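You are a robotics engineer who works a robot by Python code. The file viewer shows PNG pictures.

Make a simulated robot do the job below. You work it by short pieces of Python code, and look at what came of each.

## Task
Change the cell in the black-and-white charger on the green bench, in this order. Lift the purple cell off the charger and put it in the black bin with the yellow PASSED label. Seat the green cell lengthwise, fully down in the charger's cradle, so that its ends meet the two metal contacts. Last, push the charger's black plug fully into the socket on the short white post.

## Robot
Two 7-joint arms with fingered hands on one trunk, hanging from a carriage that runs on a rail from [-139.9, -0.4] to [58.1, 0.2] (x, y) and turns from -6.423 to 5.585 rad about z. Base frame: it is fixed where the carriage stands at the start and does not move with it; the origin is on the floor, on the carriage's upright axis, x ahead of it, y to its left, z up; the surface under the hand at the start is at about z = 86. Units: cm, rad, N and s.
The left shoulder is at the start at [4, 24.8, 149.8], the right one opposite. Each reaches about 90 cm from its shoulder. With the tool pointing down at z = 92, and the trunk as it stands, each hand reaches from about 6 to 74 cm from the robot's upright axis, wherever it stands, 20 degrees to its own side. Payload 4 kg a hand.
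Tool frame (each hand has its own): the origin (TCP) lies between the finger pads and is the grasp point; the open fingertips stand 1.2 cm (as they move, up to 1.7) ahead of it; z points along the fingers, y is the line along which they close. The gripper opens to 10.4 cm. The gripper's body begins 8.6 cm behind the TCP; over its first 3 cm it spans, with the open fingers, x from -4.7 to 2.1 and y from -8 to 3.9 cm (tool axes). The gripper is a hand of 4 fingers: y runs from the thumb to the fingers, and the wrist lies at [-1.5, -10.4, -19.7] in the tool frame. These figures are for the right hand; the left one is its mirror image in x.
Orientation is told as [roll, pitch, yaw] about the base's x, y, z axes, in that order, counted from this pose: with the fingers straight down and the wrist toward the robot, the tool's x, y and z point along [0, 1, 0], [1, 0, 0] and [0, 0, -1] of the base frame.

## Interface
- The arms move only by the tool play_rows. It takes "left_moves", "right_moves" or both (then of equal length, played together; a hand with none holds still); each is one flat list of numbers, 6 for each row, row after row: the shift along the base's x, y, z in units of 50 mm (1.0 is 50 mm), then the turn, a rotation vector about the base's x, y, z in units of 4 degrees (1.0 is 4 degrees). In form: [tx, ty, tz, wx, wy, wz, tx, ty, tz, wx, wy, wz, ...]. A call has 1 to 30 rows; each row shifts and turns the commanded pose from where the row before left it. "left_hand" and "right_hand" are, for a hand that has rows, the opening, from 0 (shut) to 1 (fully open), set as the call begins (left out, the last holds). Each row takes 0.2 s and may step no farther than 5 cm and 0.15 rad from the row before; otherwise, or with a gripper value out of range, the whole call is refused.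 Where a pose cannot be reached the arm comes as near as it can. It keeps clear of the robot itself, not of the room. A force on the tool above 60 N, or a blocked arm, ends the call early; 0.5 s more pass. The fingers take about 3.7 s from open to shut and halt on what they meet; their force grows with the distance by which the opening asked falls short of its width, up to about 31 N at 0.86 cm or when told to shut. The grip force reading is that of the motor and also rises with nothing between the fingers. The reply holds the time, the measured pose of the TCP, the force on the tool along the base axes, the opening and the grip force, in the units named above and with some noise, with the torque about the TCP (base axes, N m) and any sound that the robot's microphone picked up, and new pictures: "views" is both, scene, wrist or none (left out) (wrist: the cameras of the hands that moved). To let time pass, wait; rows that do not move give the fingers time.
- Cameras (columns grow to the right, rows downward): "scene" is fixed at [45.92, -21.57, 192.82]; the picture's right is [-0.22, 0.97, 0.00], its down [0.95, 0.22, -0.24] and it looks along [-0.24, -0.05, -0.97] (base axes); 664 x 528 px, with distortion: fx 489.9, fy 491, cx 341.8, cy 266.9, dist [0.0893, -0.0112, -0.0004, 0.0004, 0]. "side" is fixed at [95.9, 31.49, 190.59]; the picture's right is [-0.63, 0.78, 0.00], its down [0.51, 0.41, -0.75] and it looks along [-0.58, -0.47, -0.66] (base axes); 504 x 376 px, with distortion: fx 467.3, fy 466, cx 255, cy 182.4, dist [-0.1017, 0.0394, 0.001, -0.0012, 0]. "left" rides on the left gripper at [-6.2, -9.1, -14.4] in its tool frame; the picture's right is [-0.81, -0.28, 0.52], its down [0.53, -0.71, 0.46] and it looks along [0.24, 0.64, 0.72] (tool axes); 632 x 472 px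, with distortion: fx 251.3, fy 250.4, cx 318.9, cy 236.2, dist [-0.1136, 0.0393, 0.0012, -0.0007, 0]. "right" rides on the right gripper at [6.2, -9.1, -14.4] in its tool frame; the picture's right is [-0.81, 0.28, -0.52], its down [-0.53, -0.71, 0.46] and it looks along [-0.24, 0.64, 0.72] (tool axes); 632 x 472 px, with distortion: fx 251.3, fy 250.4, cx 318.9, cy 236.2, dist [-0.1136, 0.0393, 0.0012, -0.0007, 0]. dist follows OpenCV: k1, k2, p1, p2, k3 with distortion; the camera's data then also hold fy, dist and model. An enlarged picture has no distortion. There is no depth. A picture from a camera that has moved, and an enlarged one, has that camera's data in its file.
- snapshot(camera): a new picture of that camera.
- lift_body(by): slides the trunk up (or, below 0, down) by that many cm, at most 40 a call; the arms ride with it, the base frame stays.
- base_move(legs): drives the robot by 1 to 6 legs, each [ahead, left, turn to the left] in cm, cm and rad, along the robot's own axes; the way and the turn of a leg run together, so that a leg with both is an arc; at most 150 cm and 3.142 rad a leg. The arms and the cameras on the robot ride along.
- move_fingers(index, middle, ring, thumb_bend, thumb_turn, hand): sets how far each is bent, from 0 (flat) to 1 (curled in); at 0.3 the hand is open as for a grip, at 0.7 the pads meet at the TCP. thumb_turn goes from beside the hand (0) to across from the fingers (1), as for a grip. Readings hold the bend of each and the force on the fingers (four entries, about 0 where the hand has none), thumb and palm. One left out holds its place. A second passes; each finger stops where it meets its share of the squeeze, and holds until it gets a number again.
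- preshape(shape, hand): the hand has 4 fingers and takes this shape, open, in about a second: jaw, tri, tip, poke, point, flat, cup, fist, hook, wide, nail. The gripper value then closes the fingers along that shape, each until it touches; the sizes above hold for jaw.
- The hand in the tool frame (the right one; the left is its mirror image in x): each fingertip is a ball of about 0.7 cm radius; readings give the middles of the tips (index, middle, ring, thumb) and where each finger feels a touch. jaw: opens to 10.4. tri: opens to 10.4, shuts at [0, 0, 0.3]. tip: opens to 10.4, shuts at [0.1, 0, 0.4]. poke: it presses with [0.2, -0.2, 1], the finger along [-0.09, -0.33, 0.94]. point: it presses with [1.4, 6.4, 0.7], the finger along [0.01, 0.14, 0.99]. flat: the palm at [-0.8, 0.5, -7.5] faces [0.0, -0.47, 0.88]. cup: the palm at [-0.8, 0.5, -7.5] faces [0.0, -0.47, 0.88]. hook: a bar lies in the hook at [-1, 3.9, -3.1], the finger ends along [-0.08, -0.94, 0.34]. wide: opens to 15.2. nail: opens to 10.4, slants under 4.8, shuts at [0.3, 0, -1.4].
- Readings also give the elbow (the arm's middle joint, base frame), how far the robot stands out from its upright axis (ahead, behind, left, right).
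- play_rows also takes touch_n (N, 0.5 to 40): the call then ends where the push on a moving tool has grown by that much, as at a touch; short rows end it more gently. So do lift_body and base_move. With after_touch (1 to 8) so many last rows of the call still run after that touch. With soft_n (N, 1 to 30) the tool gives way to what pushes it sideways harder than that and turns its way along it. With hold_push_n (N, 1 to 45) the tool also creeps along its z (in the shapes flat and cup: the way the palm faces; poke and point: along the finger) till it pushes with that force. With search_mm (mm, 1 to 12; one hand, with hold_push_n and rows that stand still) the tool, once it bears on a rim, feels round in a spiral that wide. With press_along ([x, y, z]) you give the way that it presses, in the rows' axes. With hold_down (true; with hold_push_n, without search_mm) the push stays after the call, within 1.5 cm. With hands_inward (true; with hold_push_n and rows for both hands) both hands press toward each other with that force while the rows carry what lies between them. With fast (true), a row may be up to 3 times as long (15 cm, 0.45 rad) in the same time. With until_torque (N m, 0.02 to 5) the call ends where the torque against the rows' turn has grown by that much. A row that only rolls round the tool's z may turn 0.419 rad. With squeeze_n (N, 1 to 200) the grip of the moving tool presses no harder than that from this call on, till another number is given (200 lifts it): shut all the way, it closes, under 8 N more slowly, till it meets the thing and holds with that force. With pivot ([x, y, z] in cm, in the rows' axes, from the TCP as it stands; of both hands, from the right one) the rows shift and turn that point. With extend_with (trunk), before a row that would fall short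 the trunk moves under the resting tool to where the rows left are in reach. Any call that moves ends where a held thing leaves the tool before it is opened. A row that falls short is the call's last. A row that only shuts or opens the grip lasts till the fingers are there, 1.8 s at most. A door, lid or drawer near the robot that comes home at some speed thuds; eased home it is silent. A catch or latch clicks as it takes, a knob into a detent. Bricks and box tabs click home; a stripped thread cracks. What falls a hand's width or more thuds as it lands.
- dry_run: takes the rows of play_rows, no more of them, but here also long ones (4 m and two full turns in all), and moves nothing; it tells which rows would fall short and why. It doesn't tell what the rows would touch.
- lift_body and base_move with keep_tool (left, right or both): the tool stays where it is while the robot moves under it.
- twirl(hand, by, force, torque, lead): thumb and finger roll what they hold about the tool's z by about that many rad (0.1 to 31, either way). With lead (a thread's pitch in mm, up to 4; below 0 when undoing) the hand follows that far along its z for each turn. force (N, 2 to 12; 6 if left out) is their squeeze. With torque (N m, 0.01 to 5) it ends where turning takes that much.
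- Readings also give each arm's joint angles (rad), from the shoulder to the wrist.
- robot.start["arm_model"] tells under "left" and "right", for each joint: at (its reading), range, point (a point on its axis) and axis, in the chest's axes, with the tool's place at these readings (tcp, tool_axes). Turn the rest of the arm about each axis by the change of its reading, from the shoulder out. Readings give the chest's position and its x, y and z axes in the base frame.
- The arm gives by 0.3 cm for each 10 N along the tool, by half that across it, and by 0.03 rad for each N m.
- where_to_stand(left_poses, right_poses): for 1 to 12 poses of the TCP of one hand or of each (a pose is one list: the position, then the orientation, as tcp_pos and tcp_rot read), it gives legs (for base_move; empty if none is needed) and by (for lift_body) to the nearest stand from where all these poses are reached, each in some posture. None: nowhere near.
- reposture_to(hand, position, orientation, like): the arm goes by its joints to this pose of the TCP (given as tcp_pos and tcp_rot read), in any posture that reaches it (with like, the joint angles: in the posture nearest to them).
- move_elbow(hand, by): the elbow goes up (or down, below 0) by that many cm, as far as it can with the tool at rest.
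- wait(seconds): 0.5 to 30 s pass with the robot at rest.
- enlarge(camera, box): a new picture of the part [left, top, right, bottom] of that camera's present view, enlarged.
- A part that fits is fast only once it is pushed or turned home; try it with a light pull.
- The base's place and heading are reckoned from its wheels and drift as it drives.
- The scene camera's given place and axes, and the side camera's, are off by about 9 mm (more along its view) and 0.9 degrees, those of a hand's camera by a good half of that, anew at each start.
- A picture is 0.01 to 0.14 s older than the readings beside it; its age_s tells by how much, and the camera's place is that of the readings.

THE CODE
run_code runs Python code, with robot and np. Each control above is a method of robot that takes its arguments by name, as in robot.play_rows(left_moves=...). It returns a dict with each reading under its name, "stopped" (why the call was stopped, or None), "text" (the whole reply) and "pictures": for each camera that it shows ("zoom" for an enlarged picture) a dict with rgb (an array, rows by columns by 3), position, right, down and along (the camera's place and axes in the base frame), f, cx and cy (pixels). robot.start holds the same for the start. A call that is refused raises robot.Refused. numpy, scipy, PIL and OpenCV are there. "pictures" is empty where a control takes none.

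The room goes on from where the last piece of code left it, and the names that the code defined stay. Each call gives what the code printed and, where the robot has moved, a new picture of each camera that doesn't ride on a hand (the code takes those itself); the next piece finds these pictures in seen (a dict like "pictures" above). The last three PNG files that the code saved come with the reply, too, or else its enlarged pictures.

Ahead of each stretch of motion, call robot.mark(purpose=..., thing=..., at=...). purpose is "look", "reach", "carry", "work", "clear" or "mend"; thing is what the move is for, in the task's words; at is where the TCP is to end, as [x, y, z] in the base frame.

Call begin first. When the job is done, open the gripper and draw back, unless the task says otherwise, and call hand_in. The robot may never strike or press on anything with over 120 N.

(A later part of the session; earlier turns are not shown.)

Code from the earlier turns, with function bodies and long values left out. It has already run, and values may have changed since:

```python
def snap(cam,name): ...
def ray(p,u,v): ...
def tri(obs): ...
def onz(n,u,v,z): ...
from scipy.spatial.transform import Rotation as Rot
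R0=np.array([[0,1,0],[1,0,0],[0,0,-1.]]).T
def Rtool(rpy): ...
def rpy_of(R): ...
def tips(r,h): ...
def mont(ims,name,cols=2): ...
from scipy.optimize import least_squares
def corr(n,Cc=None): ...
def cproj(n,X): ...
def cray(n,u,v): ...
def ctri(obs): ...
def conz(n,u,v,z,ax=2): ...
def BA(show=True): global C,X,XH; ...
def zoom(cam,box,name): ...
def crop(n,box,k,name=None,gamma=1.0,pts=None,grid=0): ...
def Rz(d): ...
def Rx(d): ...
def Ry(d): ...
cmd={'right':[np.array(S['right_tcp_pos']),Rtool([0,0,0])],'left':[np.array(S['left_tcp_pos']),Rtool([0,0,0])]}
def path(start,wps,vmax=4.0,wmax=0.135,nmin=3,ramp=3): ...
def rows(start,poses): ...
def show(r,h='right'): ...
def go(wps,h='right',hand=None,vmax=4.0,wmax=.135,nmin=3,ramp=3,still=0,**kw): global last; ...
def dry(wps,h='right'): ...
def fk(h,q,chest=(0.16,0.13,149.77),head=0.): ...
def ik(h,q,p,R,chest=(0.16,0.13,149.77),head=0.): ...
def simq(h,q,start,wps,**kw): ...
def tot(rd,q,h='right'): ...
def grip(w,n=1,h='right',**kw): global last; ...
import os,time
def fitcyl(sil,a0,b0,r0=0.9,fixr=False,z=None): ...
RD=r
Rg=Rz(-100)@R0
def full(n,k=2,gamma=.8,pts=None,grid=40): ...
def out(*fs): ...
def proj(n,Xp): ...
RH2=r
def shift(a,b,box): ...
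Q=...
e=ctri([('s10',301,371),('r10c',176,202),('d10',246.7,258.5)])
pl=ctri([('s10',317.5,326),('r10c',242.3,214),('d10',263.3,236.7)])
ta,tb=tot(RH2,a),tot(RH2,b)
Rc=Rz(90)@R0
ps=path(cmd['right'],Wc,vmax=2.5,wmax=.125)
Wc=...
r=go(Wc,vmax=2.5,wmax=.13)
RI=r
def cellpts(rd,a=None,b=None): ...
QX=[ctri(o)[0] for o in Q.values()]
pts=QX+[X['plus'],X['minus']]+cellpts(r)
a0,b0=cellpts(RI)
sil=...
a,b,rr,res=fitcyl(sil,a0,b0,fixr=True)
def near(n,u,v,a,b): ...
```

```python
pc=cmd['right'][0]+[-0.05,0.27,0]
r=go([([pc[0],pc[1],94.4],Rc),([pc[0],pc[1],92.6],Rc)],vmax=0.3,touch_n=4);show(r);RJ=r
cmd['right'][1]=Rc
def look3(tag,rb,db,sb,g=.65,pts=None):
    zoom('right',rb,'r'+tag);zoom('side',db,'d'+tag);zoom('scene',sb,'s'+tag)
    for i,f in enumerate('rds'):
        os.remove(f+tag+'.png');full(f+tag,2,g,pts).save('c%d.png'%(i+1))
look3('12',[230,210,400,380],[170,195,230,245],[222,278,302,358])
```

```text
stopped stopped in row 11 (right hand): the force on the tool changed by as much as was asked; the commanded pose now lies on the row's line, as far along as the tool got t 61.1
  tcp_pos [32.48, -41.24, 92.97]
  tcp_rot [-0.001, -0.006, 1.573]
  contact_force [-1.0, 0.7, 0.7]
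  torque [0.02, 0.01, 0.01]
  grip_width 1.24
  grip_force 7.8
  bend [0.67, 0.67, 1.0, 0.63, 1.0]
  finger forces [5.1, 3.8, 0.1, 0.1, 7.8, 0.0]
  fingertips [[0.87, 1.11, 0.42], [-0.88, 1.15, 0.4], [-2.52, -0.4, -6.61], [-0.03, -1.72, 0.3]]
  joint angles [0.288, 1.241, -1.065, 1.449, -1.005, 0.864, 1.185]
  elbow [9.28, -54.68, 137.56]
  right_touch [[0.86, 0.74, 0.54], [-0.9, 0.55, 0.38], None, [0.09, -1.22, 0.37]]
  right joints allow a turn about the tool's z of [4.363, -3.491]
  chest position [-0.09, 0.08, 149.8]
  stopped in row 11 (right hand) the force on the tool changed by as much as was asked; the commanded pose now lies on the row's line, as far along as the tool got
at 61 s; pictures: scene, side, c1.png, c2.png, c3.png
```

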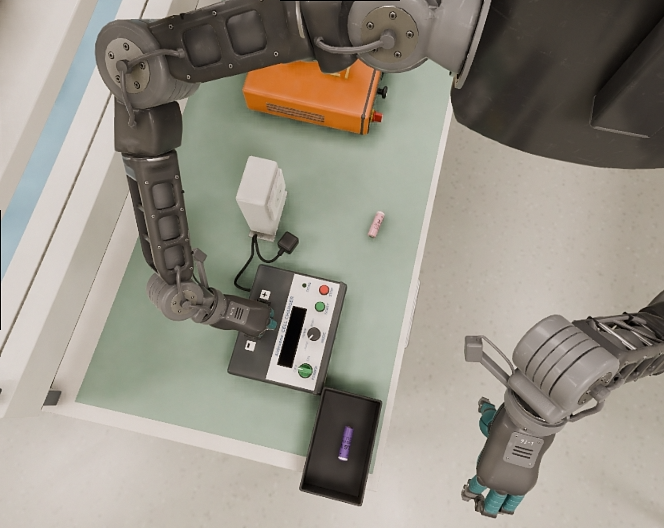

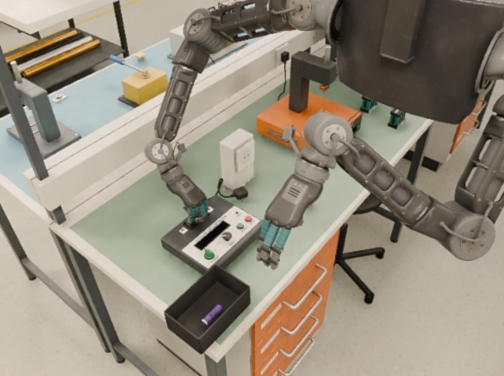

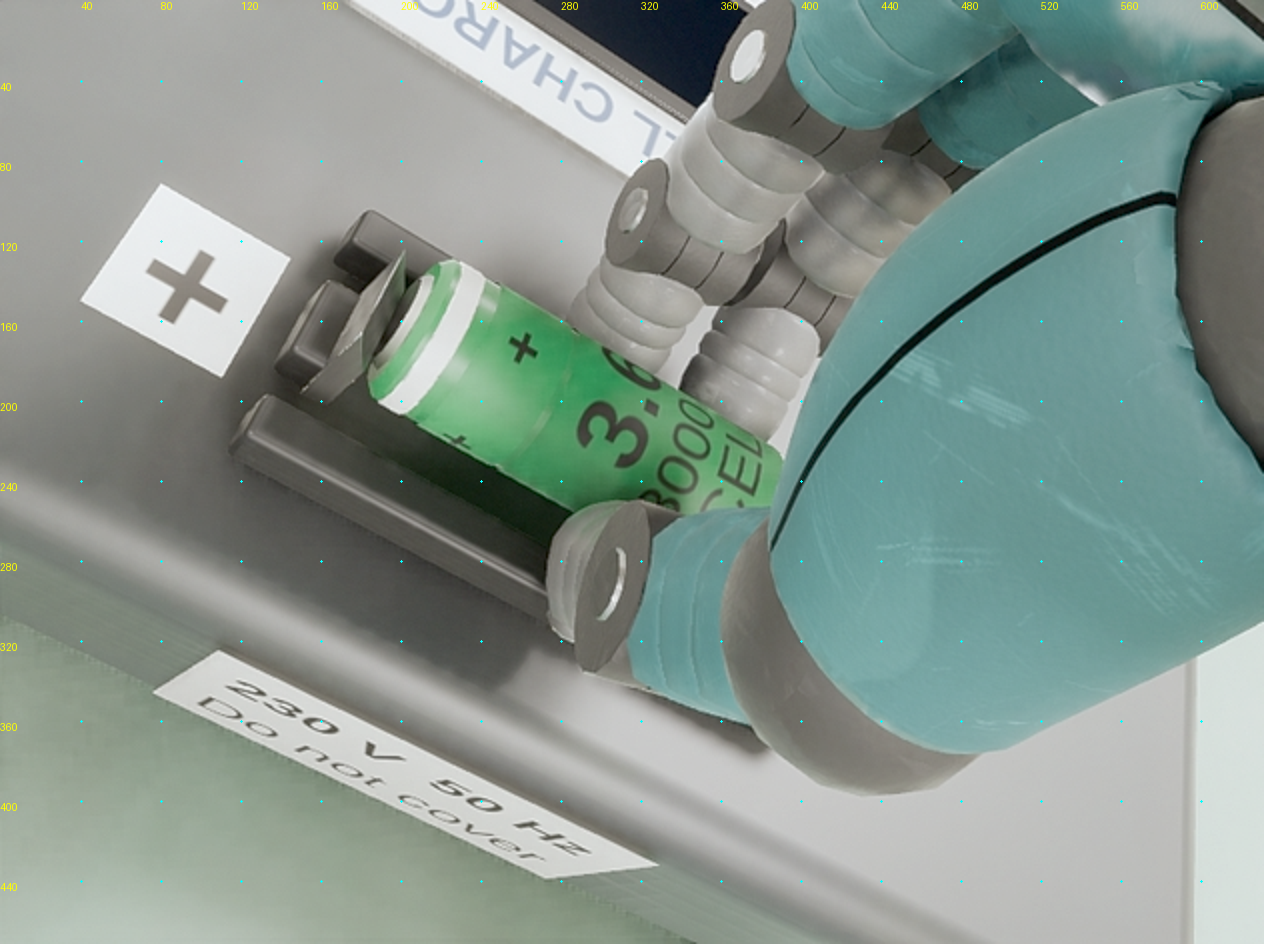

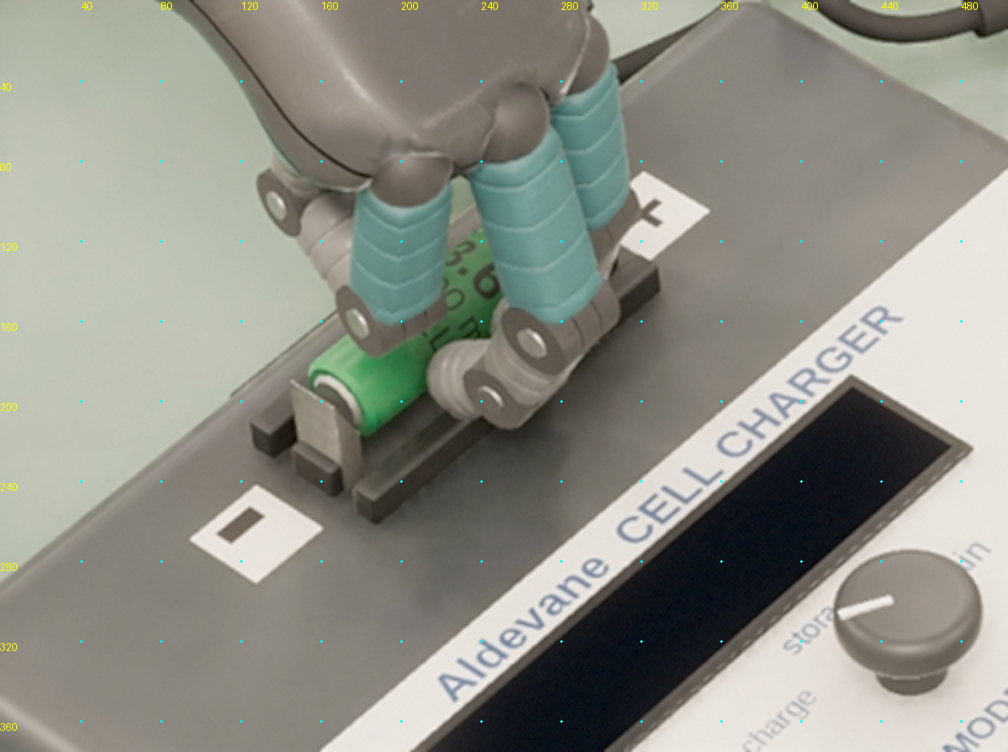

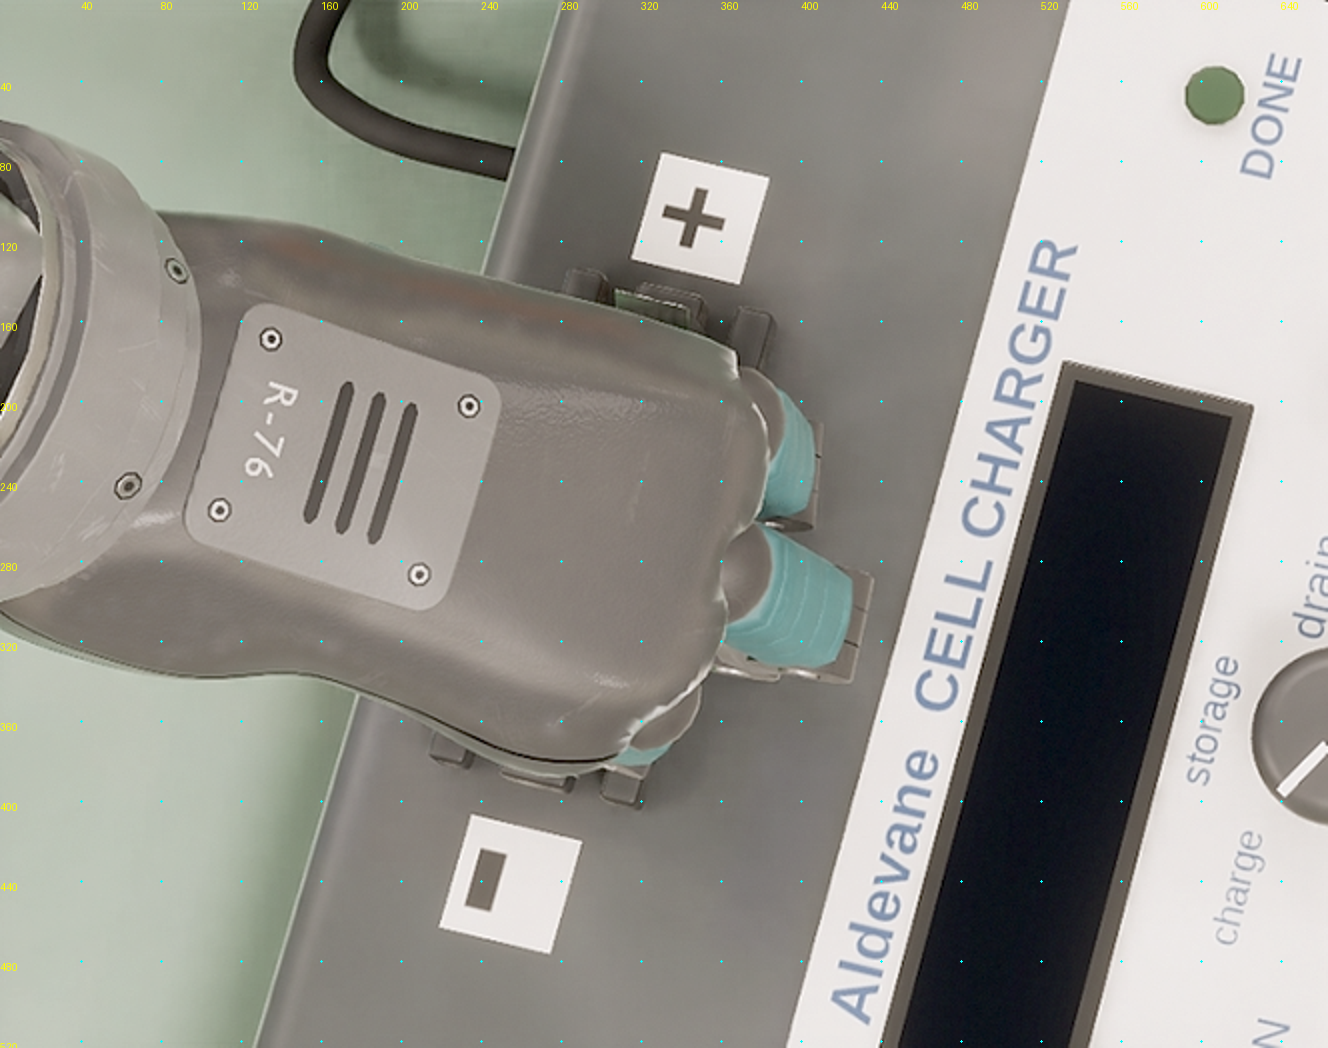

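```python
robot.mark(purpose='work',thing='press the green cell fully down in the cradle',at=[32.3,-41.5,93.6])
r=grip(0.27);print(r['right_grip_width'],r['right_finger forces'],[l for l in r['text'].split('\n') if 'sound' in l or 'heard' in l])
pc=cmd['right'][0].copy()
r=go([([pc[0],pc[1],94.2],Rc),([32.33,-41.42,95.1],Rc)],vmax=1.2);show(r);RK=r
look3('13',[230,210,400,380],[170,195,230,245],[222,278,302,358])
```

```text
2.64 [0.0, 0.1, 0.0, 0.0, 0.0, 0.1] []
stopped None t 63.9
  tcp_pos [32.12, -41.47, 95.19]
  tcp_rot [-0.001, -0.005, 1.573]
  contact_force [0.4, 0.2, -0.6]
  torque [0.01, 0.02, 0.03]
  grip_width 2.64
  grip_force 0.1
  bend [0.59, 0.59, 0.95, 0.6, 1.0]
  finger forces [0.0, 0.0, 0.0, 0.0, 0.0, 0.0]
  fingertips [[0.88, 2.13, 0.43], [-0.9, 2.0, 0.44], [-2.44, -0.65, -5.62], [0.03, -2.24, 0.34]]
  joint angles [0.286, 1.3, -1.058, 1.517, -0.995, 0.862, 1.21]
  elbow [8.68, -55.31, 139.2]
  right joints allow a turn about the tool's z of [4.189, -3.491]
  chest position [-0.09, 0.08, 149.8]
at 64 s; pictures: scene, side, c1.png, c2.png, c3.png
```

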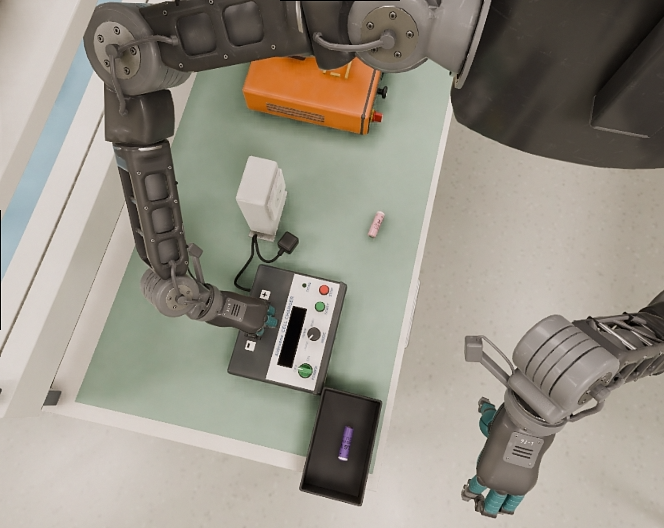

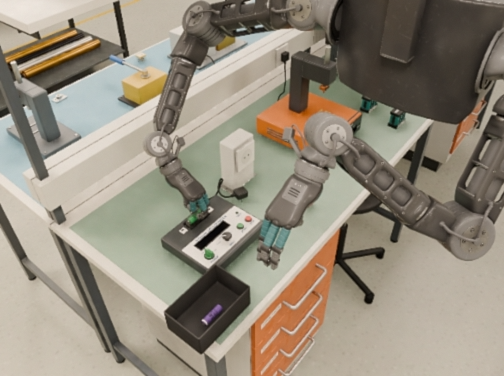

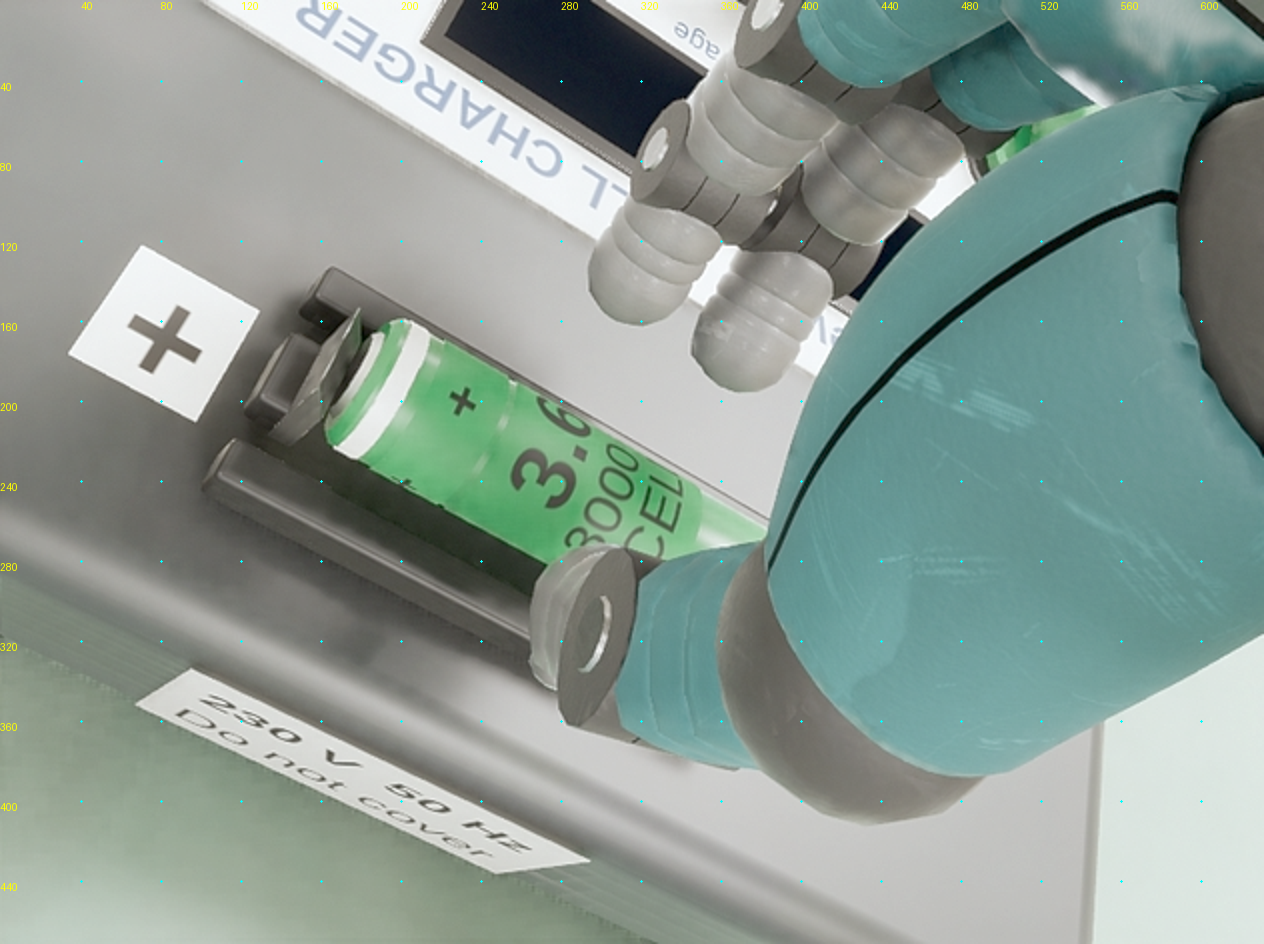

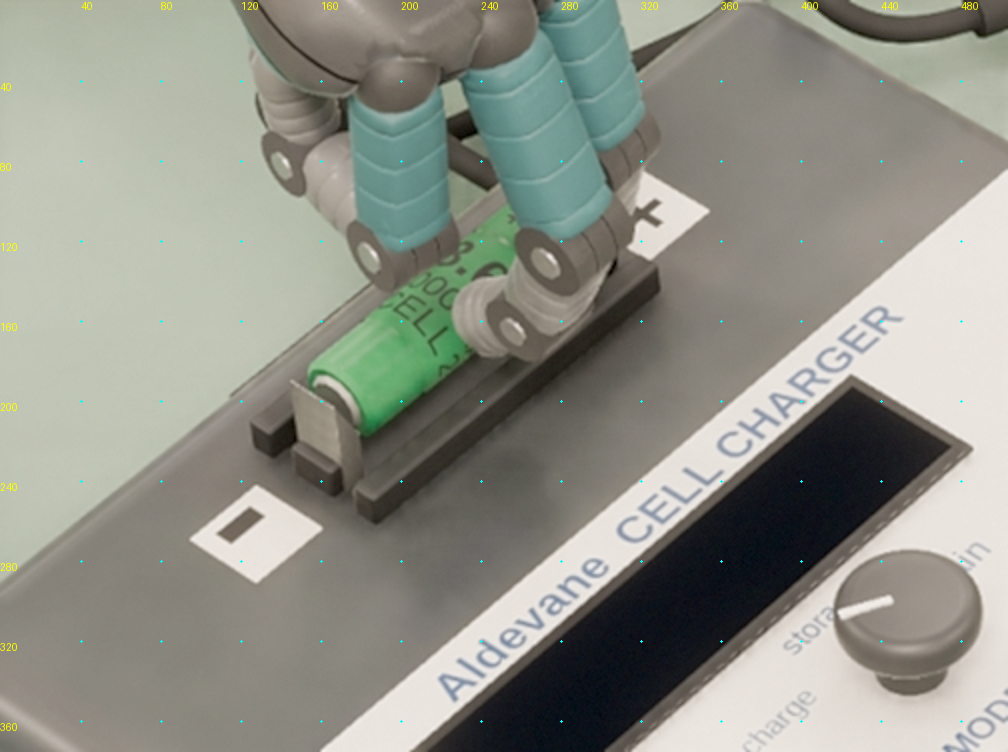

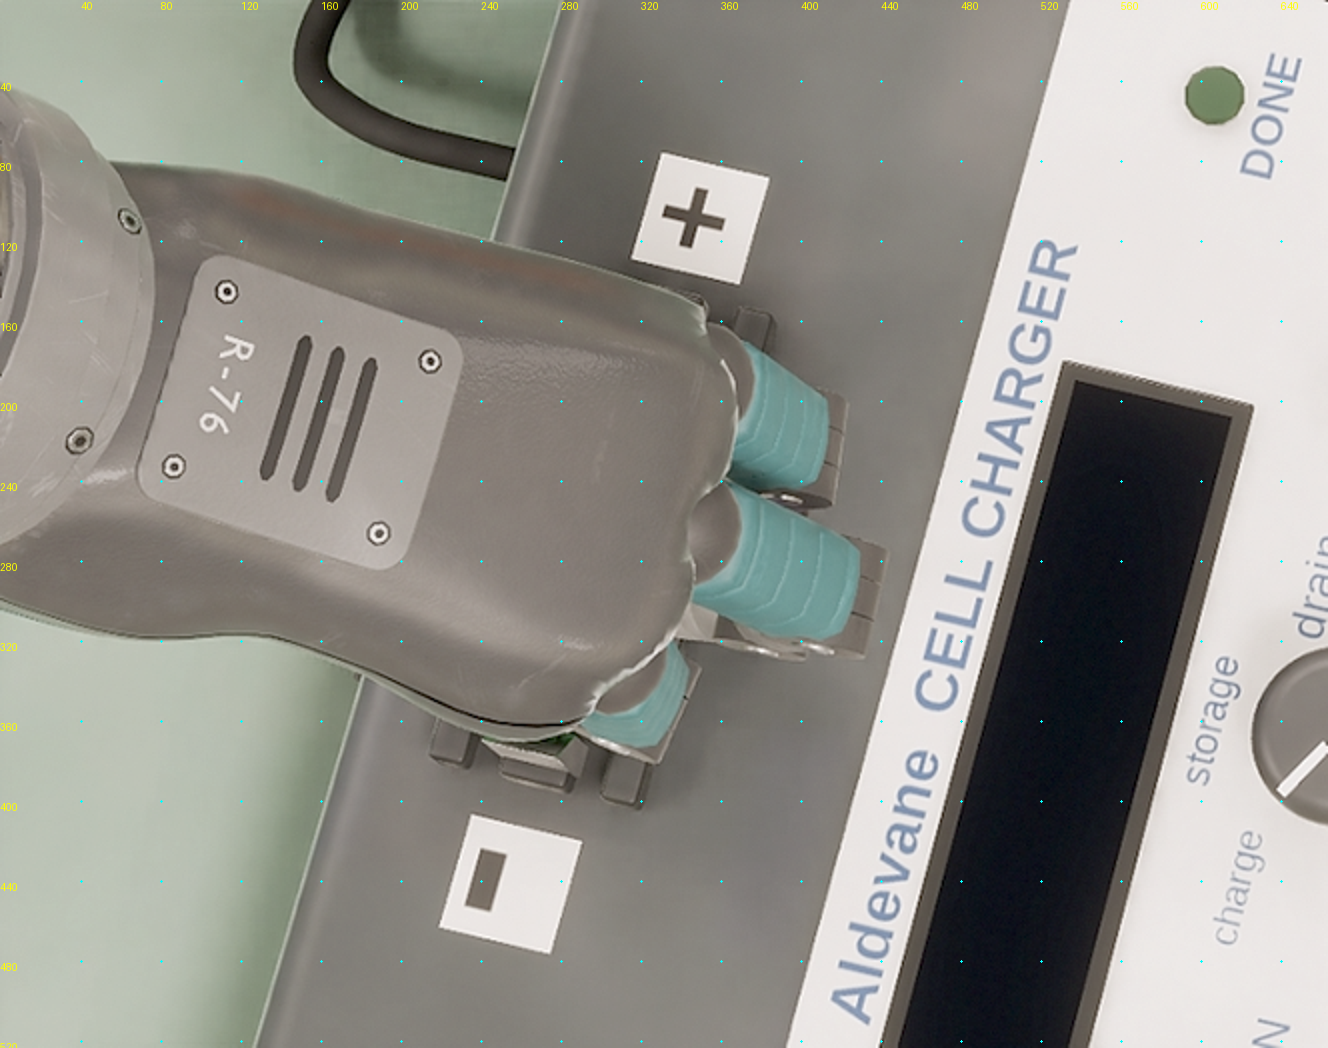

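```python
r=grip(0.0);print(r['right_grip_width'],r['right_fingertips'],r['right_finger forces'])
r=go([([32.35,-41.38,92.9],Rc)],vmax=0.22,touch_n=14);show(r);RL=r
cmd['right'][1]=Rc
look3('14',[230,210,400,380],[170,195,230,245],[222,278,302,358])
```

```text
0.01 [[0.91, 0.38, 0.42], [-0.73, 0.32, 0.43], [-2.52, -0.73, -5.74], [0.0, -0.54, 0.35]] [0.0, 0.1, 0.0, 0.1, 0.1, 0.0]
stopped stopped in row 12 (right hand): the force on the tool changed by as much as was asked; the commanded pose now lies on the row's line, as far along as the tool got t 68.6
  tcp_pos [32.44, -41.42, 93.83]
  tcp_rot [-0.003, -0.005, 1.573]
  contact_force [1.3, 0.3, 1.8]
  torque [-0.01, -0.04, 0.0]
  grip_width 0.01
  grip_force 7.8
  bend [0.7, 0.71, 1.0, 0.7, 1.0]
  finger forces [0.0, 0.0, 0.1, 0.0, 0.0, 0.0]
  fingertips [[0.9, 0.18, 0.43], [-0.81, 0.2, 0.33], [-2.56, -0.48, -6.29], [0.0, -0.54, 0.35]]
  joint angles [0.284, 1.265, -1.059, 1.477, -1.0, 0.862, 1.192]
  elbow [9.05, -55.22, 138.45]
  right joints allow a turn about the tool's z of [4.363, -3.491]
  chest position [-0.07, 0.07, 149.79]
  stopped in row 12 (right hand) the force on the tool changed by as much as was asked; the commanded pose now lies on the row's line, as far along as the tool got
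at 69 s; pictures: scene, side, c1.png, c2.png, c3.png
```

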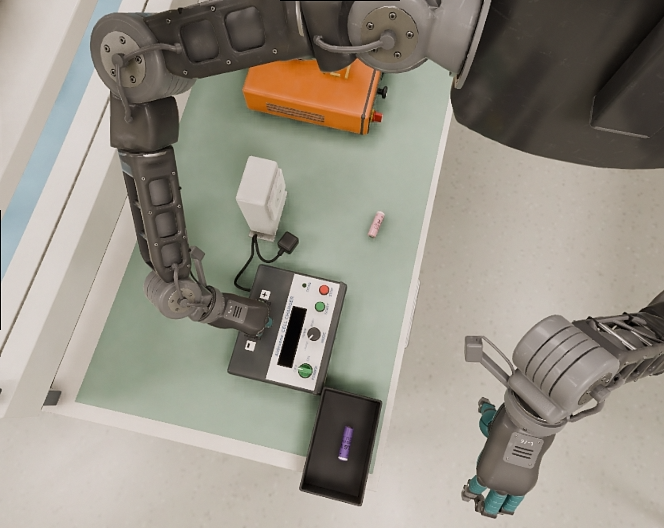

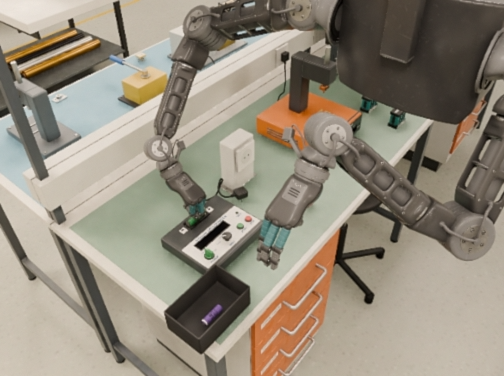

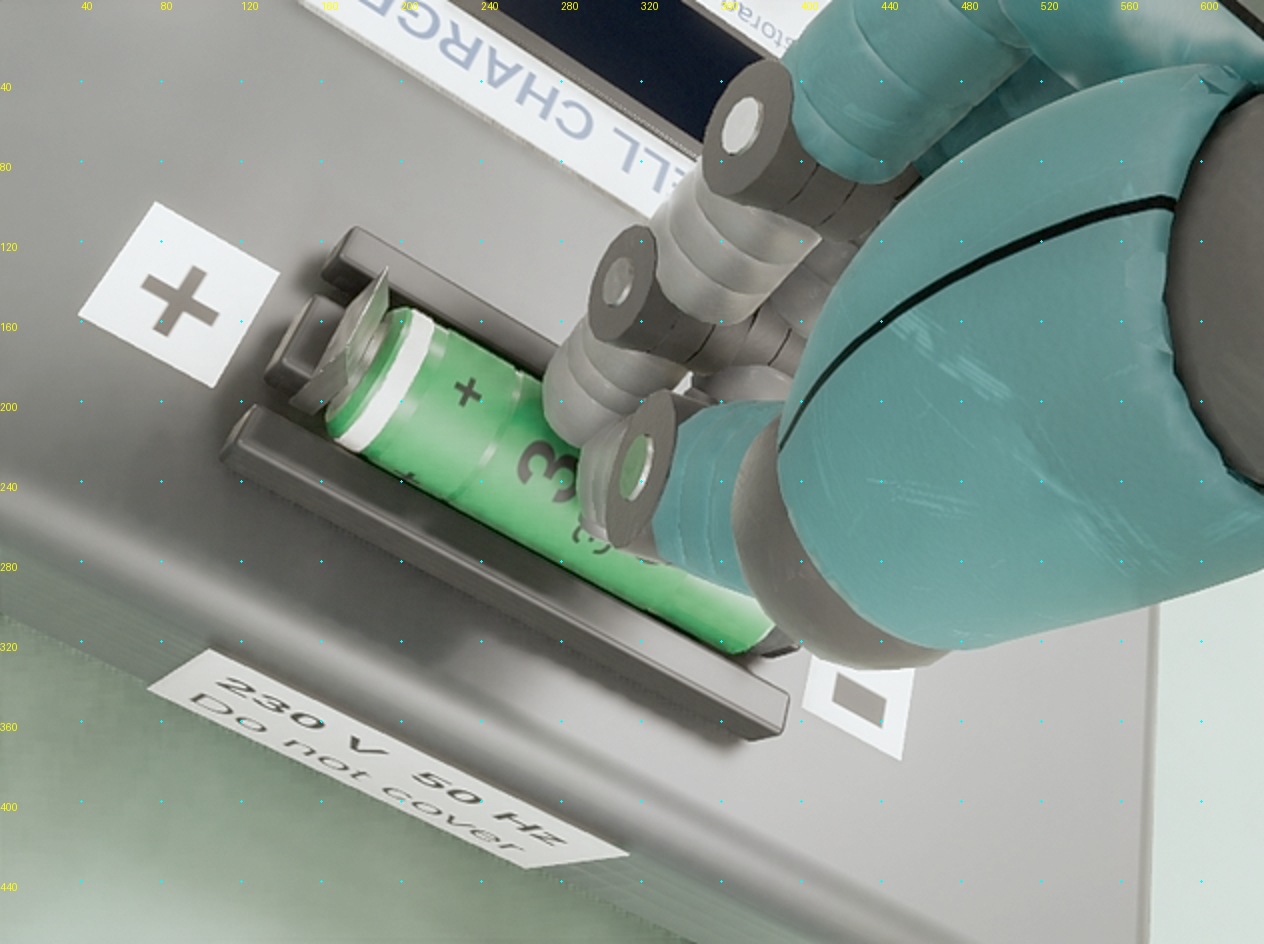

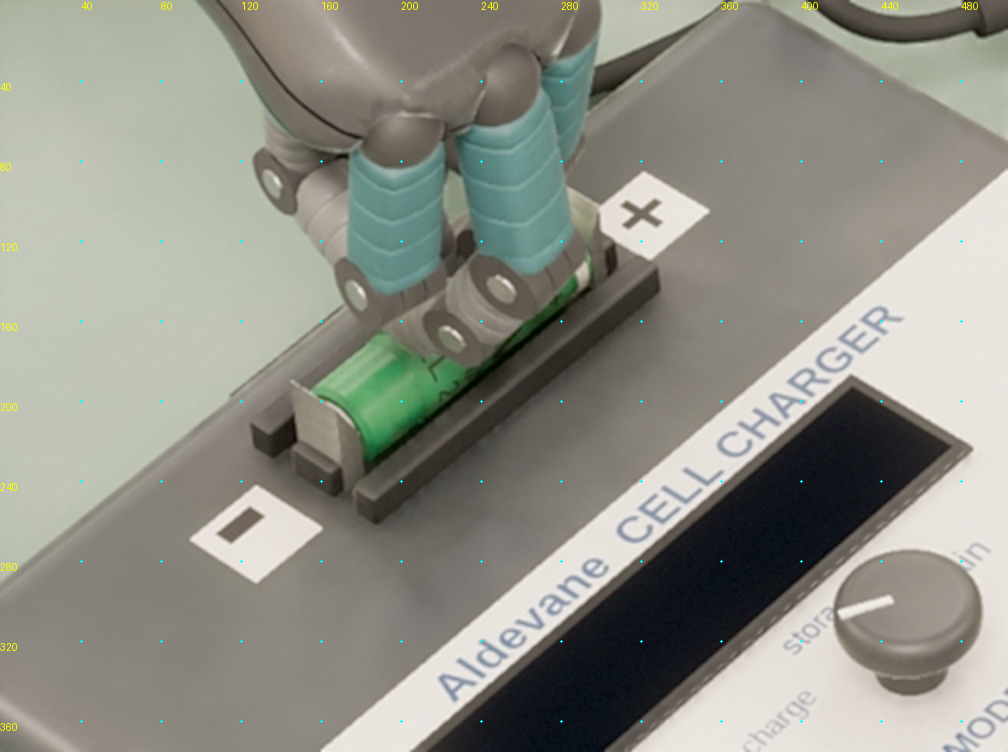

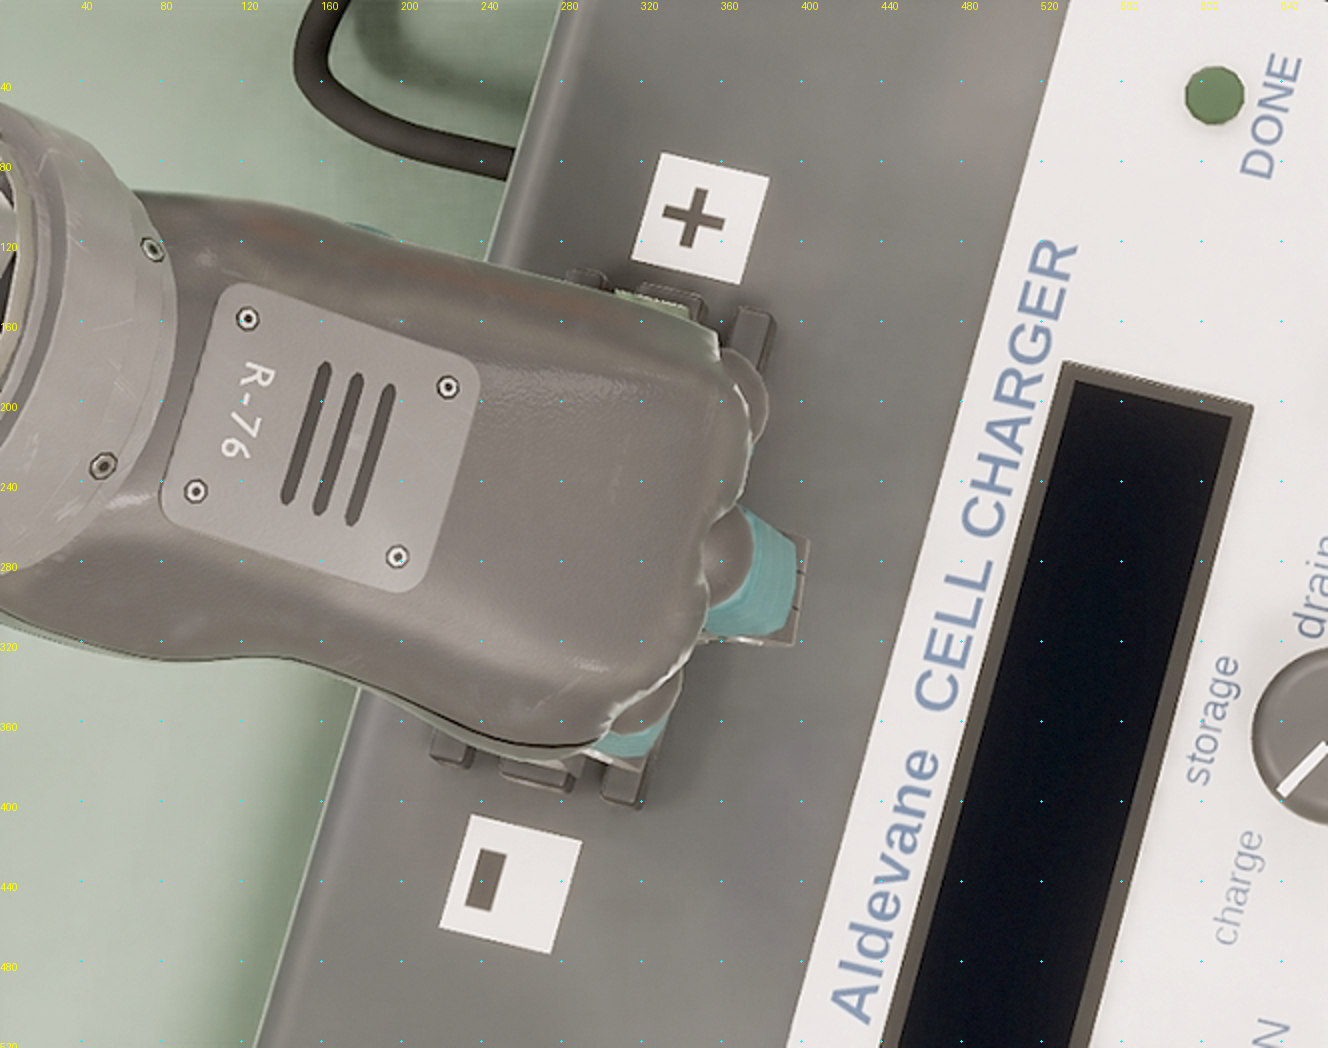

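```python
print(fitcyl([('r14',218,160),('r14',268,188),('r14',182,227),('r14',362,324),('d14',160,192),('d14',186,168.5)],[28.95,-41.6,91.9],[35.45,-41.6,91.9],fixr=True))
# rounded-box fit to silhouettes: for every outline point, the ray's distance to the inner box must equal the fillet radius
from scipy.spatial import ConvexHull
SG=np.array([[i,j,k] for i in(-1,1) for j in(-1,1) for k in(-1,1)],float)
def raybox(o,d,c,R,h,rf):
    V=(SG*(h-rf))@R.T+c-o
    e1=np.cross(d,[0.3,0.5,0.8]);e1/=np.linalg.norm(e1);e2=np.cross(d,e1)
    p=np.c_[V@e1,V@e2];H=ConvexHull(p);m=H.equations[:,2].max()
    if m<=0: return m-rf
    A=p[H.vertices];B=np.roll(A,-1,0);t=np.clip(-(A*(B-A)).sum(1)/((B-A)**2).sum(1),0,1)
    return np.linalg.norm(A+t[:,None]*(B-A),axis=1).min()-rf
def fitbox(sil,c0,R0_,h0=(1.8,1.7,1.25),rf0=.4,fix=False,w=.01):
    rs=[cray(*s) for s in sil]
    def f(x):
        R=Rot.from_rotvec(x[3:6]).as_matrix()@R0_
        return [raybox(o,d,x[:3],R,x[6:9],x[9]) for o,d in rs]+list((x[6:]-np.r_[h0,rf0])*(10 if fix else .01))+list((x[:3]-c0)*w)+list(x[3:6]*w)
    s=least_squares(f,np.r_[c0,0,0,0,h0,rf0]);x=s.x
    return x[:3],Rot.from_rotvec(x[3:6]).as_matrix()@R0_,x[6:9],x[9],np.array(s.fun[:len(rs)])
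r7=[(510,1240),(590,1196),(642,1189),(690,1222),(890,1412),(936,1480),(915,1540),(720,1728),(650,1762),(590,1732),(365,1535),(327,1470),(345,1385),(375,1330)]
silp=[('r7p',u/2-.5,(v-944)/2-.5) for u,v in r7]
silp+=[('s_pl',100+u/2-.5,v/2-.5) for u,v in[(430,511),(460,520),(550,582),(573,620),(555,668),(480,770),(452,790),(410,768),(325,710),(308,665),(325,625),(400,530)]]
silp+=[('d_pl',40+u/4-.5,140+v/4-.5) for u,v in[(340,238),(560,155),(610,146),(665,185),(765,298),(789,360),(783,470),(740,520),(520,600),(460,611),(400,570),(289,350),(289,300)]]
pc0,pR0,ph,prf,res=fitbox(silp,np.array([14,-40.2,89.2]),Rz(-110)@R0);print(pc0,np.degrees(rpy_of(pR0)),ph,prf,res)
print('prong tip',pR0.T@(ctri([('r7p',241,378),('d_pl',185,308)])[0]-pc0),'cord',pR0.T@(X['plugcord']-pc0))
zoom('scene',[222,205,312,300],'s_cord');zoom('side',[188,165,258,220],'d_cord')
```

```text
(array([ 28.95, -41.81,  92.27]), array([ 35.45, -41.61,  91.9 ]), np.float64(0.9003390283334756), array([-0.01,  0.02,  0.01,  0.01,  0.  , -0.01]))
[ 13.92 -40.15  89.22] [   2.69   -2.2  -110.87] [1.98 1.77 1.26] 0.5893470758134627 [ 0.02 -0.    0.   -0.   -0.01  0.01  0.05  0.    0.03  0.04  0.06  0.03  0.04 -0.02 -0.04  0.01 -0.01  0.01 -0.06 -0.03  0.   -0.02 -0.03 -0.01  0.01 -0.01
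 -0.01  0.04 -0.   -0.03  0.03 -0.03 -0.02 -0.01 -0.02 -0.05  0.01 -0.    0.01]
prong tip [ 0.01 -1.08  2.98] cord [ 3.39 -0.2  -0.44]
at 69 s; pictures: s_cord.png, d_cord.png
```

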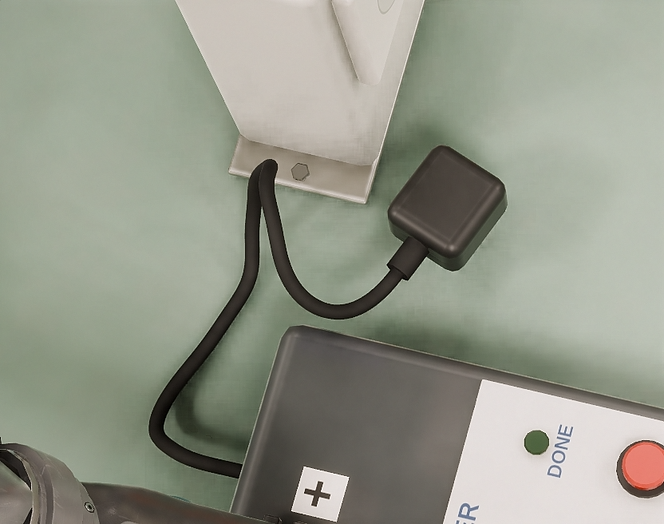

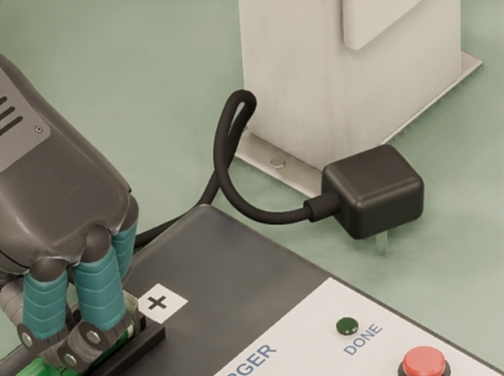

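```python
# post and plate from silhouettes
silP=[('r7s',u/2-.5,v/2-.5) for u,v in[(440,20),(300,290),(100,675),(760,15),(1000,250),(1090,370),(1118,440),(1060,505)]]+[('s_post',222,42),('s_post',300,51),('s_post',205,85),('s_post',185,243),('s_post',212,300),('d_post',160,68),('d_post',208,35),('d_post',245,48),('d_post',127,130),('d_post',133,220),('d_post',267,200)]
print(fitbox(silP,np.array([7.2,-47,95]),np.eye(3),(4.9,3,8.7),.6,w=.02))
for u,v in[(547,75),(197,660),(1020,525)]: print(conz('r7s',u/2,v/2,-43.2,1))
print('cord',ctri([('s_cord',270,164),('d_cord',245,96),('r7',240,88)]),ctri([('s_cord',335,311),('d_cord',245,207),('r7',185,125)]))
def sdbox(p,c,h,r):
    q=np.abs(p-c)-(np.array(h)-r);return np.linalg.norm(np.maximum(q,0),axis=-1)+np.minimum(q.max(-1),0)-r
OB={'post':([7.2,-47,94.8],[4.95,3,8.9],.5),'plate':([7.2,-43.7,98.53],[4.05,.7,4.05],.3),'charger':([32.3,-35,88.5],[11.8,9.7,2.6],.5)}
def disc(c,r,hw):
    a=np.linspace(0,2*np.pi,16,endpoint=False)
    return np.array([[c[0]+x,c[1]+r*np.cos(t),c[2]+r*np.sin(t),0] for x in(-hw,0,hw) for t in a])
def caps(a,b,r,n=6): return np.array([np.r_[np.array(a)+(np.array(b)-a)*t,r] for t in np.linspace(0,1,n)])
def hand(yf,yt,shape='tri'):
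    s=(yf-2.6)/3.2;L=lambda a,b,s=s:np.array(a)+(np.array(b)-np.array(a))*s
    dx=0 if shape=='tri' else -.8
    iP,iD,iT=L([1.05+dx*.5,3.9,-3.52],[1.0+dx*.5,4.32,-3.46]),L([.95+dx*.85,3.45,-1.01],[.9+dx*.85,5.25,-1.13]),np.array([.85+dx,yf,.38])
    mP,mD,mT=L([-.92,5.06,-3.46],[-.95,6.34,-4.07]),L([-.9,3.97,-.94],[-.9,6.49,-1.31]),np.array([-.85,yf,.38])
    if shape!='tri': mP,mD,mT=np.array([-.92,3.3,-3.2]),np.array([-.9,.6,-3.2]),np.array([-.9,-.4,-4.7])
    st=(-yt-2.67)/3.27;tI=L([0,-3.71,-1.69],[.1,-5.34,-1.88],st)
    H={'index':np.r_[disc(iP,.85,.85),disc(iD,.72,.78),caps([1.2,2.7,-8.2],iP,.92),caps(iP,iD,.78),caps(iD,iT,.7)],
       'middle':np.r_[disc(mP,.85,.85),disc(mD,.72,.78),caps([-1,3.2,-8.3],mP,.92),caps(mP,mD,.78),caps(mD,mT,.7)],
       'ring':np.r_[caps([-3.3,2.7,-8.4],[-2.9,2.9,-3.6],1.0),caps([-2.9,2.9,-3.6],[-2.5,0,-3.8],.85),caps([-3.5,2.4,-9.3],[1,2.4,-9.3],1.4)],
       'thumb':np.r_[disc(tI,.9,.9),caps(tI,[0,yt,.33],.72),caps(tI,[0,-4.5,-8],1.3)],
       'cam':np.array([[6.2,-9.1,-14.4,2.3]])}
    return H
def clear(p,R,H):
    o={}
    for k,v in H.items():
        w=p+v[:,:3]@R.T
        o[k]=round(float(min((sdbox(w,*b)-v[:,3]).min() for b in OB.values())),2)
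    return o
pR=Rz(-111)@R0;pC=np.array([13.92,-40.15,89.22])
def plugpose(th,al,ps,dx,asym,up=.15):
    R=pR@Rz(-ps)@Ry(-al)@Rx(-th)
    return pC+pR@[dx,0,-up]-R@[0,asym,.35],R
for shape,th,al,ps,dx,asym in [('tri',0,0,0,0,0),('tri',12,0,0,0,1.2),('tri',12,10,0,.3,1.2),('tri',10,10,4,.4,1.2),('tri',8,10,5,.4,1.2),('tri',12,12,5,.4,0),('tri',15,15,8,.5,0),('tri',12,5,5,.4,1.3),('tri',15,0,6,.4,1.3),('tip',10,0,0,0,0),('tip',10,8,0,0,0),('tip',0,0,0,0,1.3),('tip',5,5,0,0,1.3)]:
    p,R=plugpose(th,al,ps,dx,asym)
    print(shape,th,al,ps,dx,asym,clear(p,R,hand(asym+2.85,asym-2.85,shape)),'wrist',p+R@[-1.5,-10.4,-19.7])
```

```text
(array([  7.12, -47.14,  95.05]), array([[ 1.  ,  0.04,  0.  ],
       [-0.04,  1.  , -0.01],
       [-0.  ,  0.01,  1.  ]]), array([5.17, 2.64, 8.9 ]), np.float64(0.4345395954367217), array([-0.01, -0.  ,  0.03, -0.07,  0.04, -0.  , -0.09, -0.07, -0.08,  0.07, -0.01, -0.03,  0.08,  0.03,  0.12,  0.  , -0.07, -0.  ,  0.08]))
[ 11.27 -43.2  102.76]
[ 11.31 -43.2   94.53]
[  3.17 -43.2  102.68]
cord (array([ 16.04, -46.02,  93.73]), [0.92, 0.26, 0.76]) (array([ 19.32, -43.17,  90.11]), [0.08, 0.26, 0.25])
tri 0 0 0 0 0 {'index': 0.24, 'middle': -1.56, 'ring': -0.09, 'thumb': 3.97, 'cam': 10.72} wrist [ 16.25 -29.9  109.42]
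tri 12 0 0 0 1.2 {'index': 1.12, 'middle': -0.29, 'ring': 2.31, 'thumb': 3.52, 'cam': 8.26} wrist [ 18.08 -25.13 106.57]
tri 12 10 0 0.3 1.2 {'index': 1.48, 'middle': 0.05, 'ring': 1.96, 'thumb': 2.89, 'cam': 6.99} wrist [ 21.17 -26.31 106.57]
tri 10 10 4 0.4 1.2 {'index': 1.69, 'middle': -0.04, 'ring': 1.68, 'thumb': 3.16, 'cam': 7.44} wrist [ 20.18 -26.51 107.09]
tri 8 10 5 0.4 1.2 {'index': 1.69, 'middle': -0.1, 'ring': 1.51, 'thumb': 3.28, 'cam': 7.87} wrist [ 19.85 -27.03 107.59]
tri 12 12 5 0.4 0 {'index': 1.62, 'middle': -0.19, 'ring': 0.61, 'thumb': 3.3, 'cam': 6.94} wrist [ 20.32 -27.1  106.75]
tri 15 15 8 0.5 0 {'index': 2.06, 'middle': 0.22, 'ring': 0.88, 'thumb': 3.23, 'cam': 5.85} wrist [ 20.61 -26.13 105.87]
tri 12 5 5 0.4 1.3 {'index': 1.7, 'middle': 0.01, 'ring': 1.92, 'thumb': 3.38, 'cam': 7.65} wrist [ 18.6  -25.29 106.61]
tri 15 0 6 0.4 1.3 {'index': 1.69, 'middle': 0.19, 'ring': 2.18, 'thumb': 3.58, 'cam': 7.53} wrist [ 17.11 -23.98 105.71]
tip 10 0 0 0 0 {'index': 0.37, 'middle': 0.53, 'ring': 1.09, 'thumb': 3.81, 'cam': 8.92} wrist [ 17.44 -26.8  107.31]
tip 10 8 0 0 0 {'index': 0.42, 'middle': 0.78, 'ring': 0.74, 'thumb': 3.51, 'cam': 7.93} wrist [ 19.78 -27.7  107.34]
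tip 0 0 0 0 1.3 {'index': 0.63, 'middle': 0.94, 'ring': 1.21, 'thumb': 3.77, 'cam': 10.72} wrist [ 16.71 -28.69 109.42]
tip 5 5 0 0 1.3 {'index': 0.78, 'middle': 1.53, 'ring': 1.72, 'thumb': 3.53, 'cam': 9.16} wrist [ 18.87 -27.69 108.38]
at 69 s; pictures: none, as the robot has not moved
```

```python
print('curled mPIP',tot(RD,ctri([('d4',133,137),('r4',427,78)])[0]),ctri([('d4',133,137),('r4',427,78)])[1])
print('iPIP',tot(RD,ctri([('d4',97,156),('r4',403,14)])[0]),'iDIP',tot(RD,ctri([('d4',97,187),('r4',372,60)])[0]))
robot.mark(purpose='clear',thing='green cell',at=[31.8,-41.0,97.0])
r=go([([32.3,-41.4,95.3],Rc),([31.8,-41.0,97.0],Rz(82)@R0)],vmax=2,ramp=2)
robot.mark(purpose='reach',thing="charger's black plug",at=[14.0,-40.1,89.8])
r=robot.preshape(shape='tip',hand='right');show(r);RM=r
look3('15',[210,230,380,400],[172,200,232,248],[232,282,312,358])
```

```text
curled mPIP [-0.16  2.89 -3.34] [0.05, 0.05]
iPIP [ 1.35  4.39 -3.69] iDIP [ 0.69  4.71 -0.88]
stopped None t 71.2
  tcp_pos [31.67, -41.03, 96.91]
  tcp_rot [-0.002, 0.001, 1.433]
  contact_force [0.2, 0.6, 0.7]
  torque [0.0, 0.01, 0.01]
  grip_width 9.53
  grip_force 0.1
  bend [0.33, 0.91, 0.95, 0.33, 0.98]
  finger forces [0.0, 0.1, 0.0, 0.0, 0.0, 0.0]
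  fingertips [[0.21, 5.31, 0.43], [-0.91, -0.66, -4.36], [-2.54, -0.72, -5.49], [0.08, -5.63, 0.33]]
  joint angles [0.241, 1.391, -1.052, 1.635, -0.932, 0.728, 1.306]
  elbow [7.34, -56.2, 141.91]
  chest position [-0.09, 0.08, 149.8]
at 73 s; pictures: scene, side, c1.png, c2.png, c3.png
```

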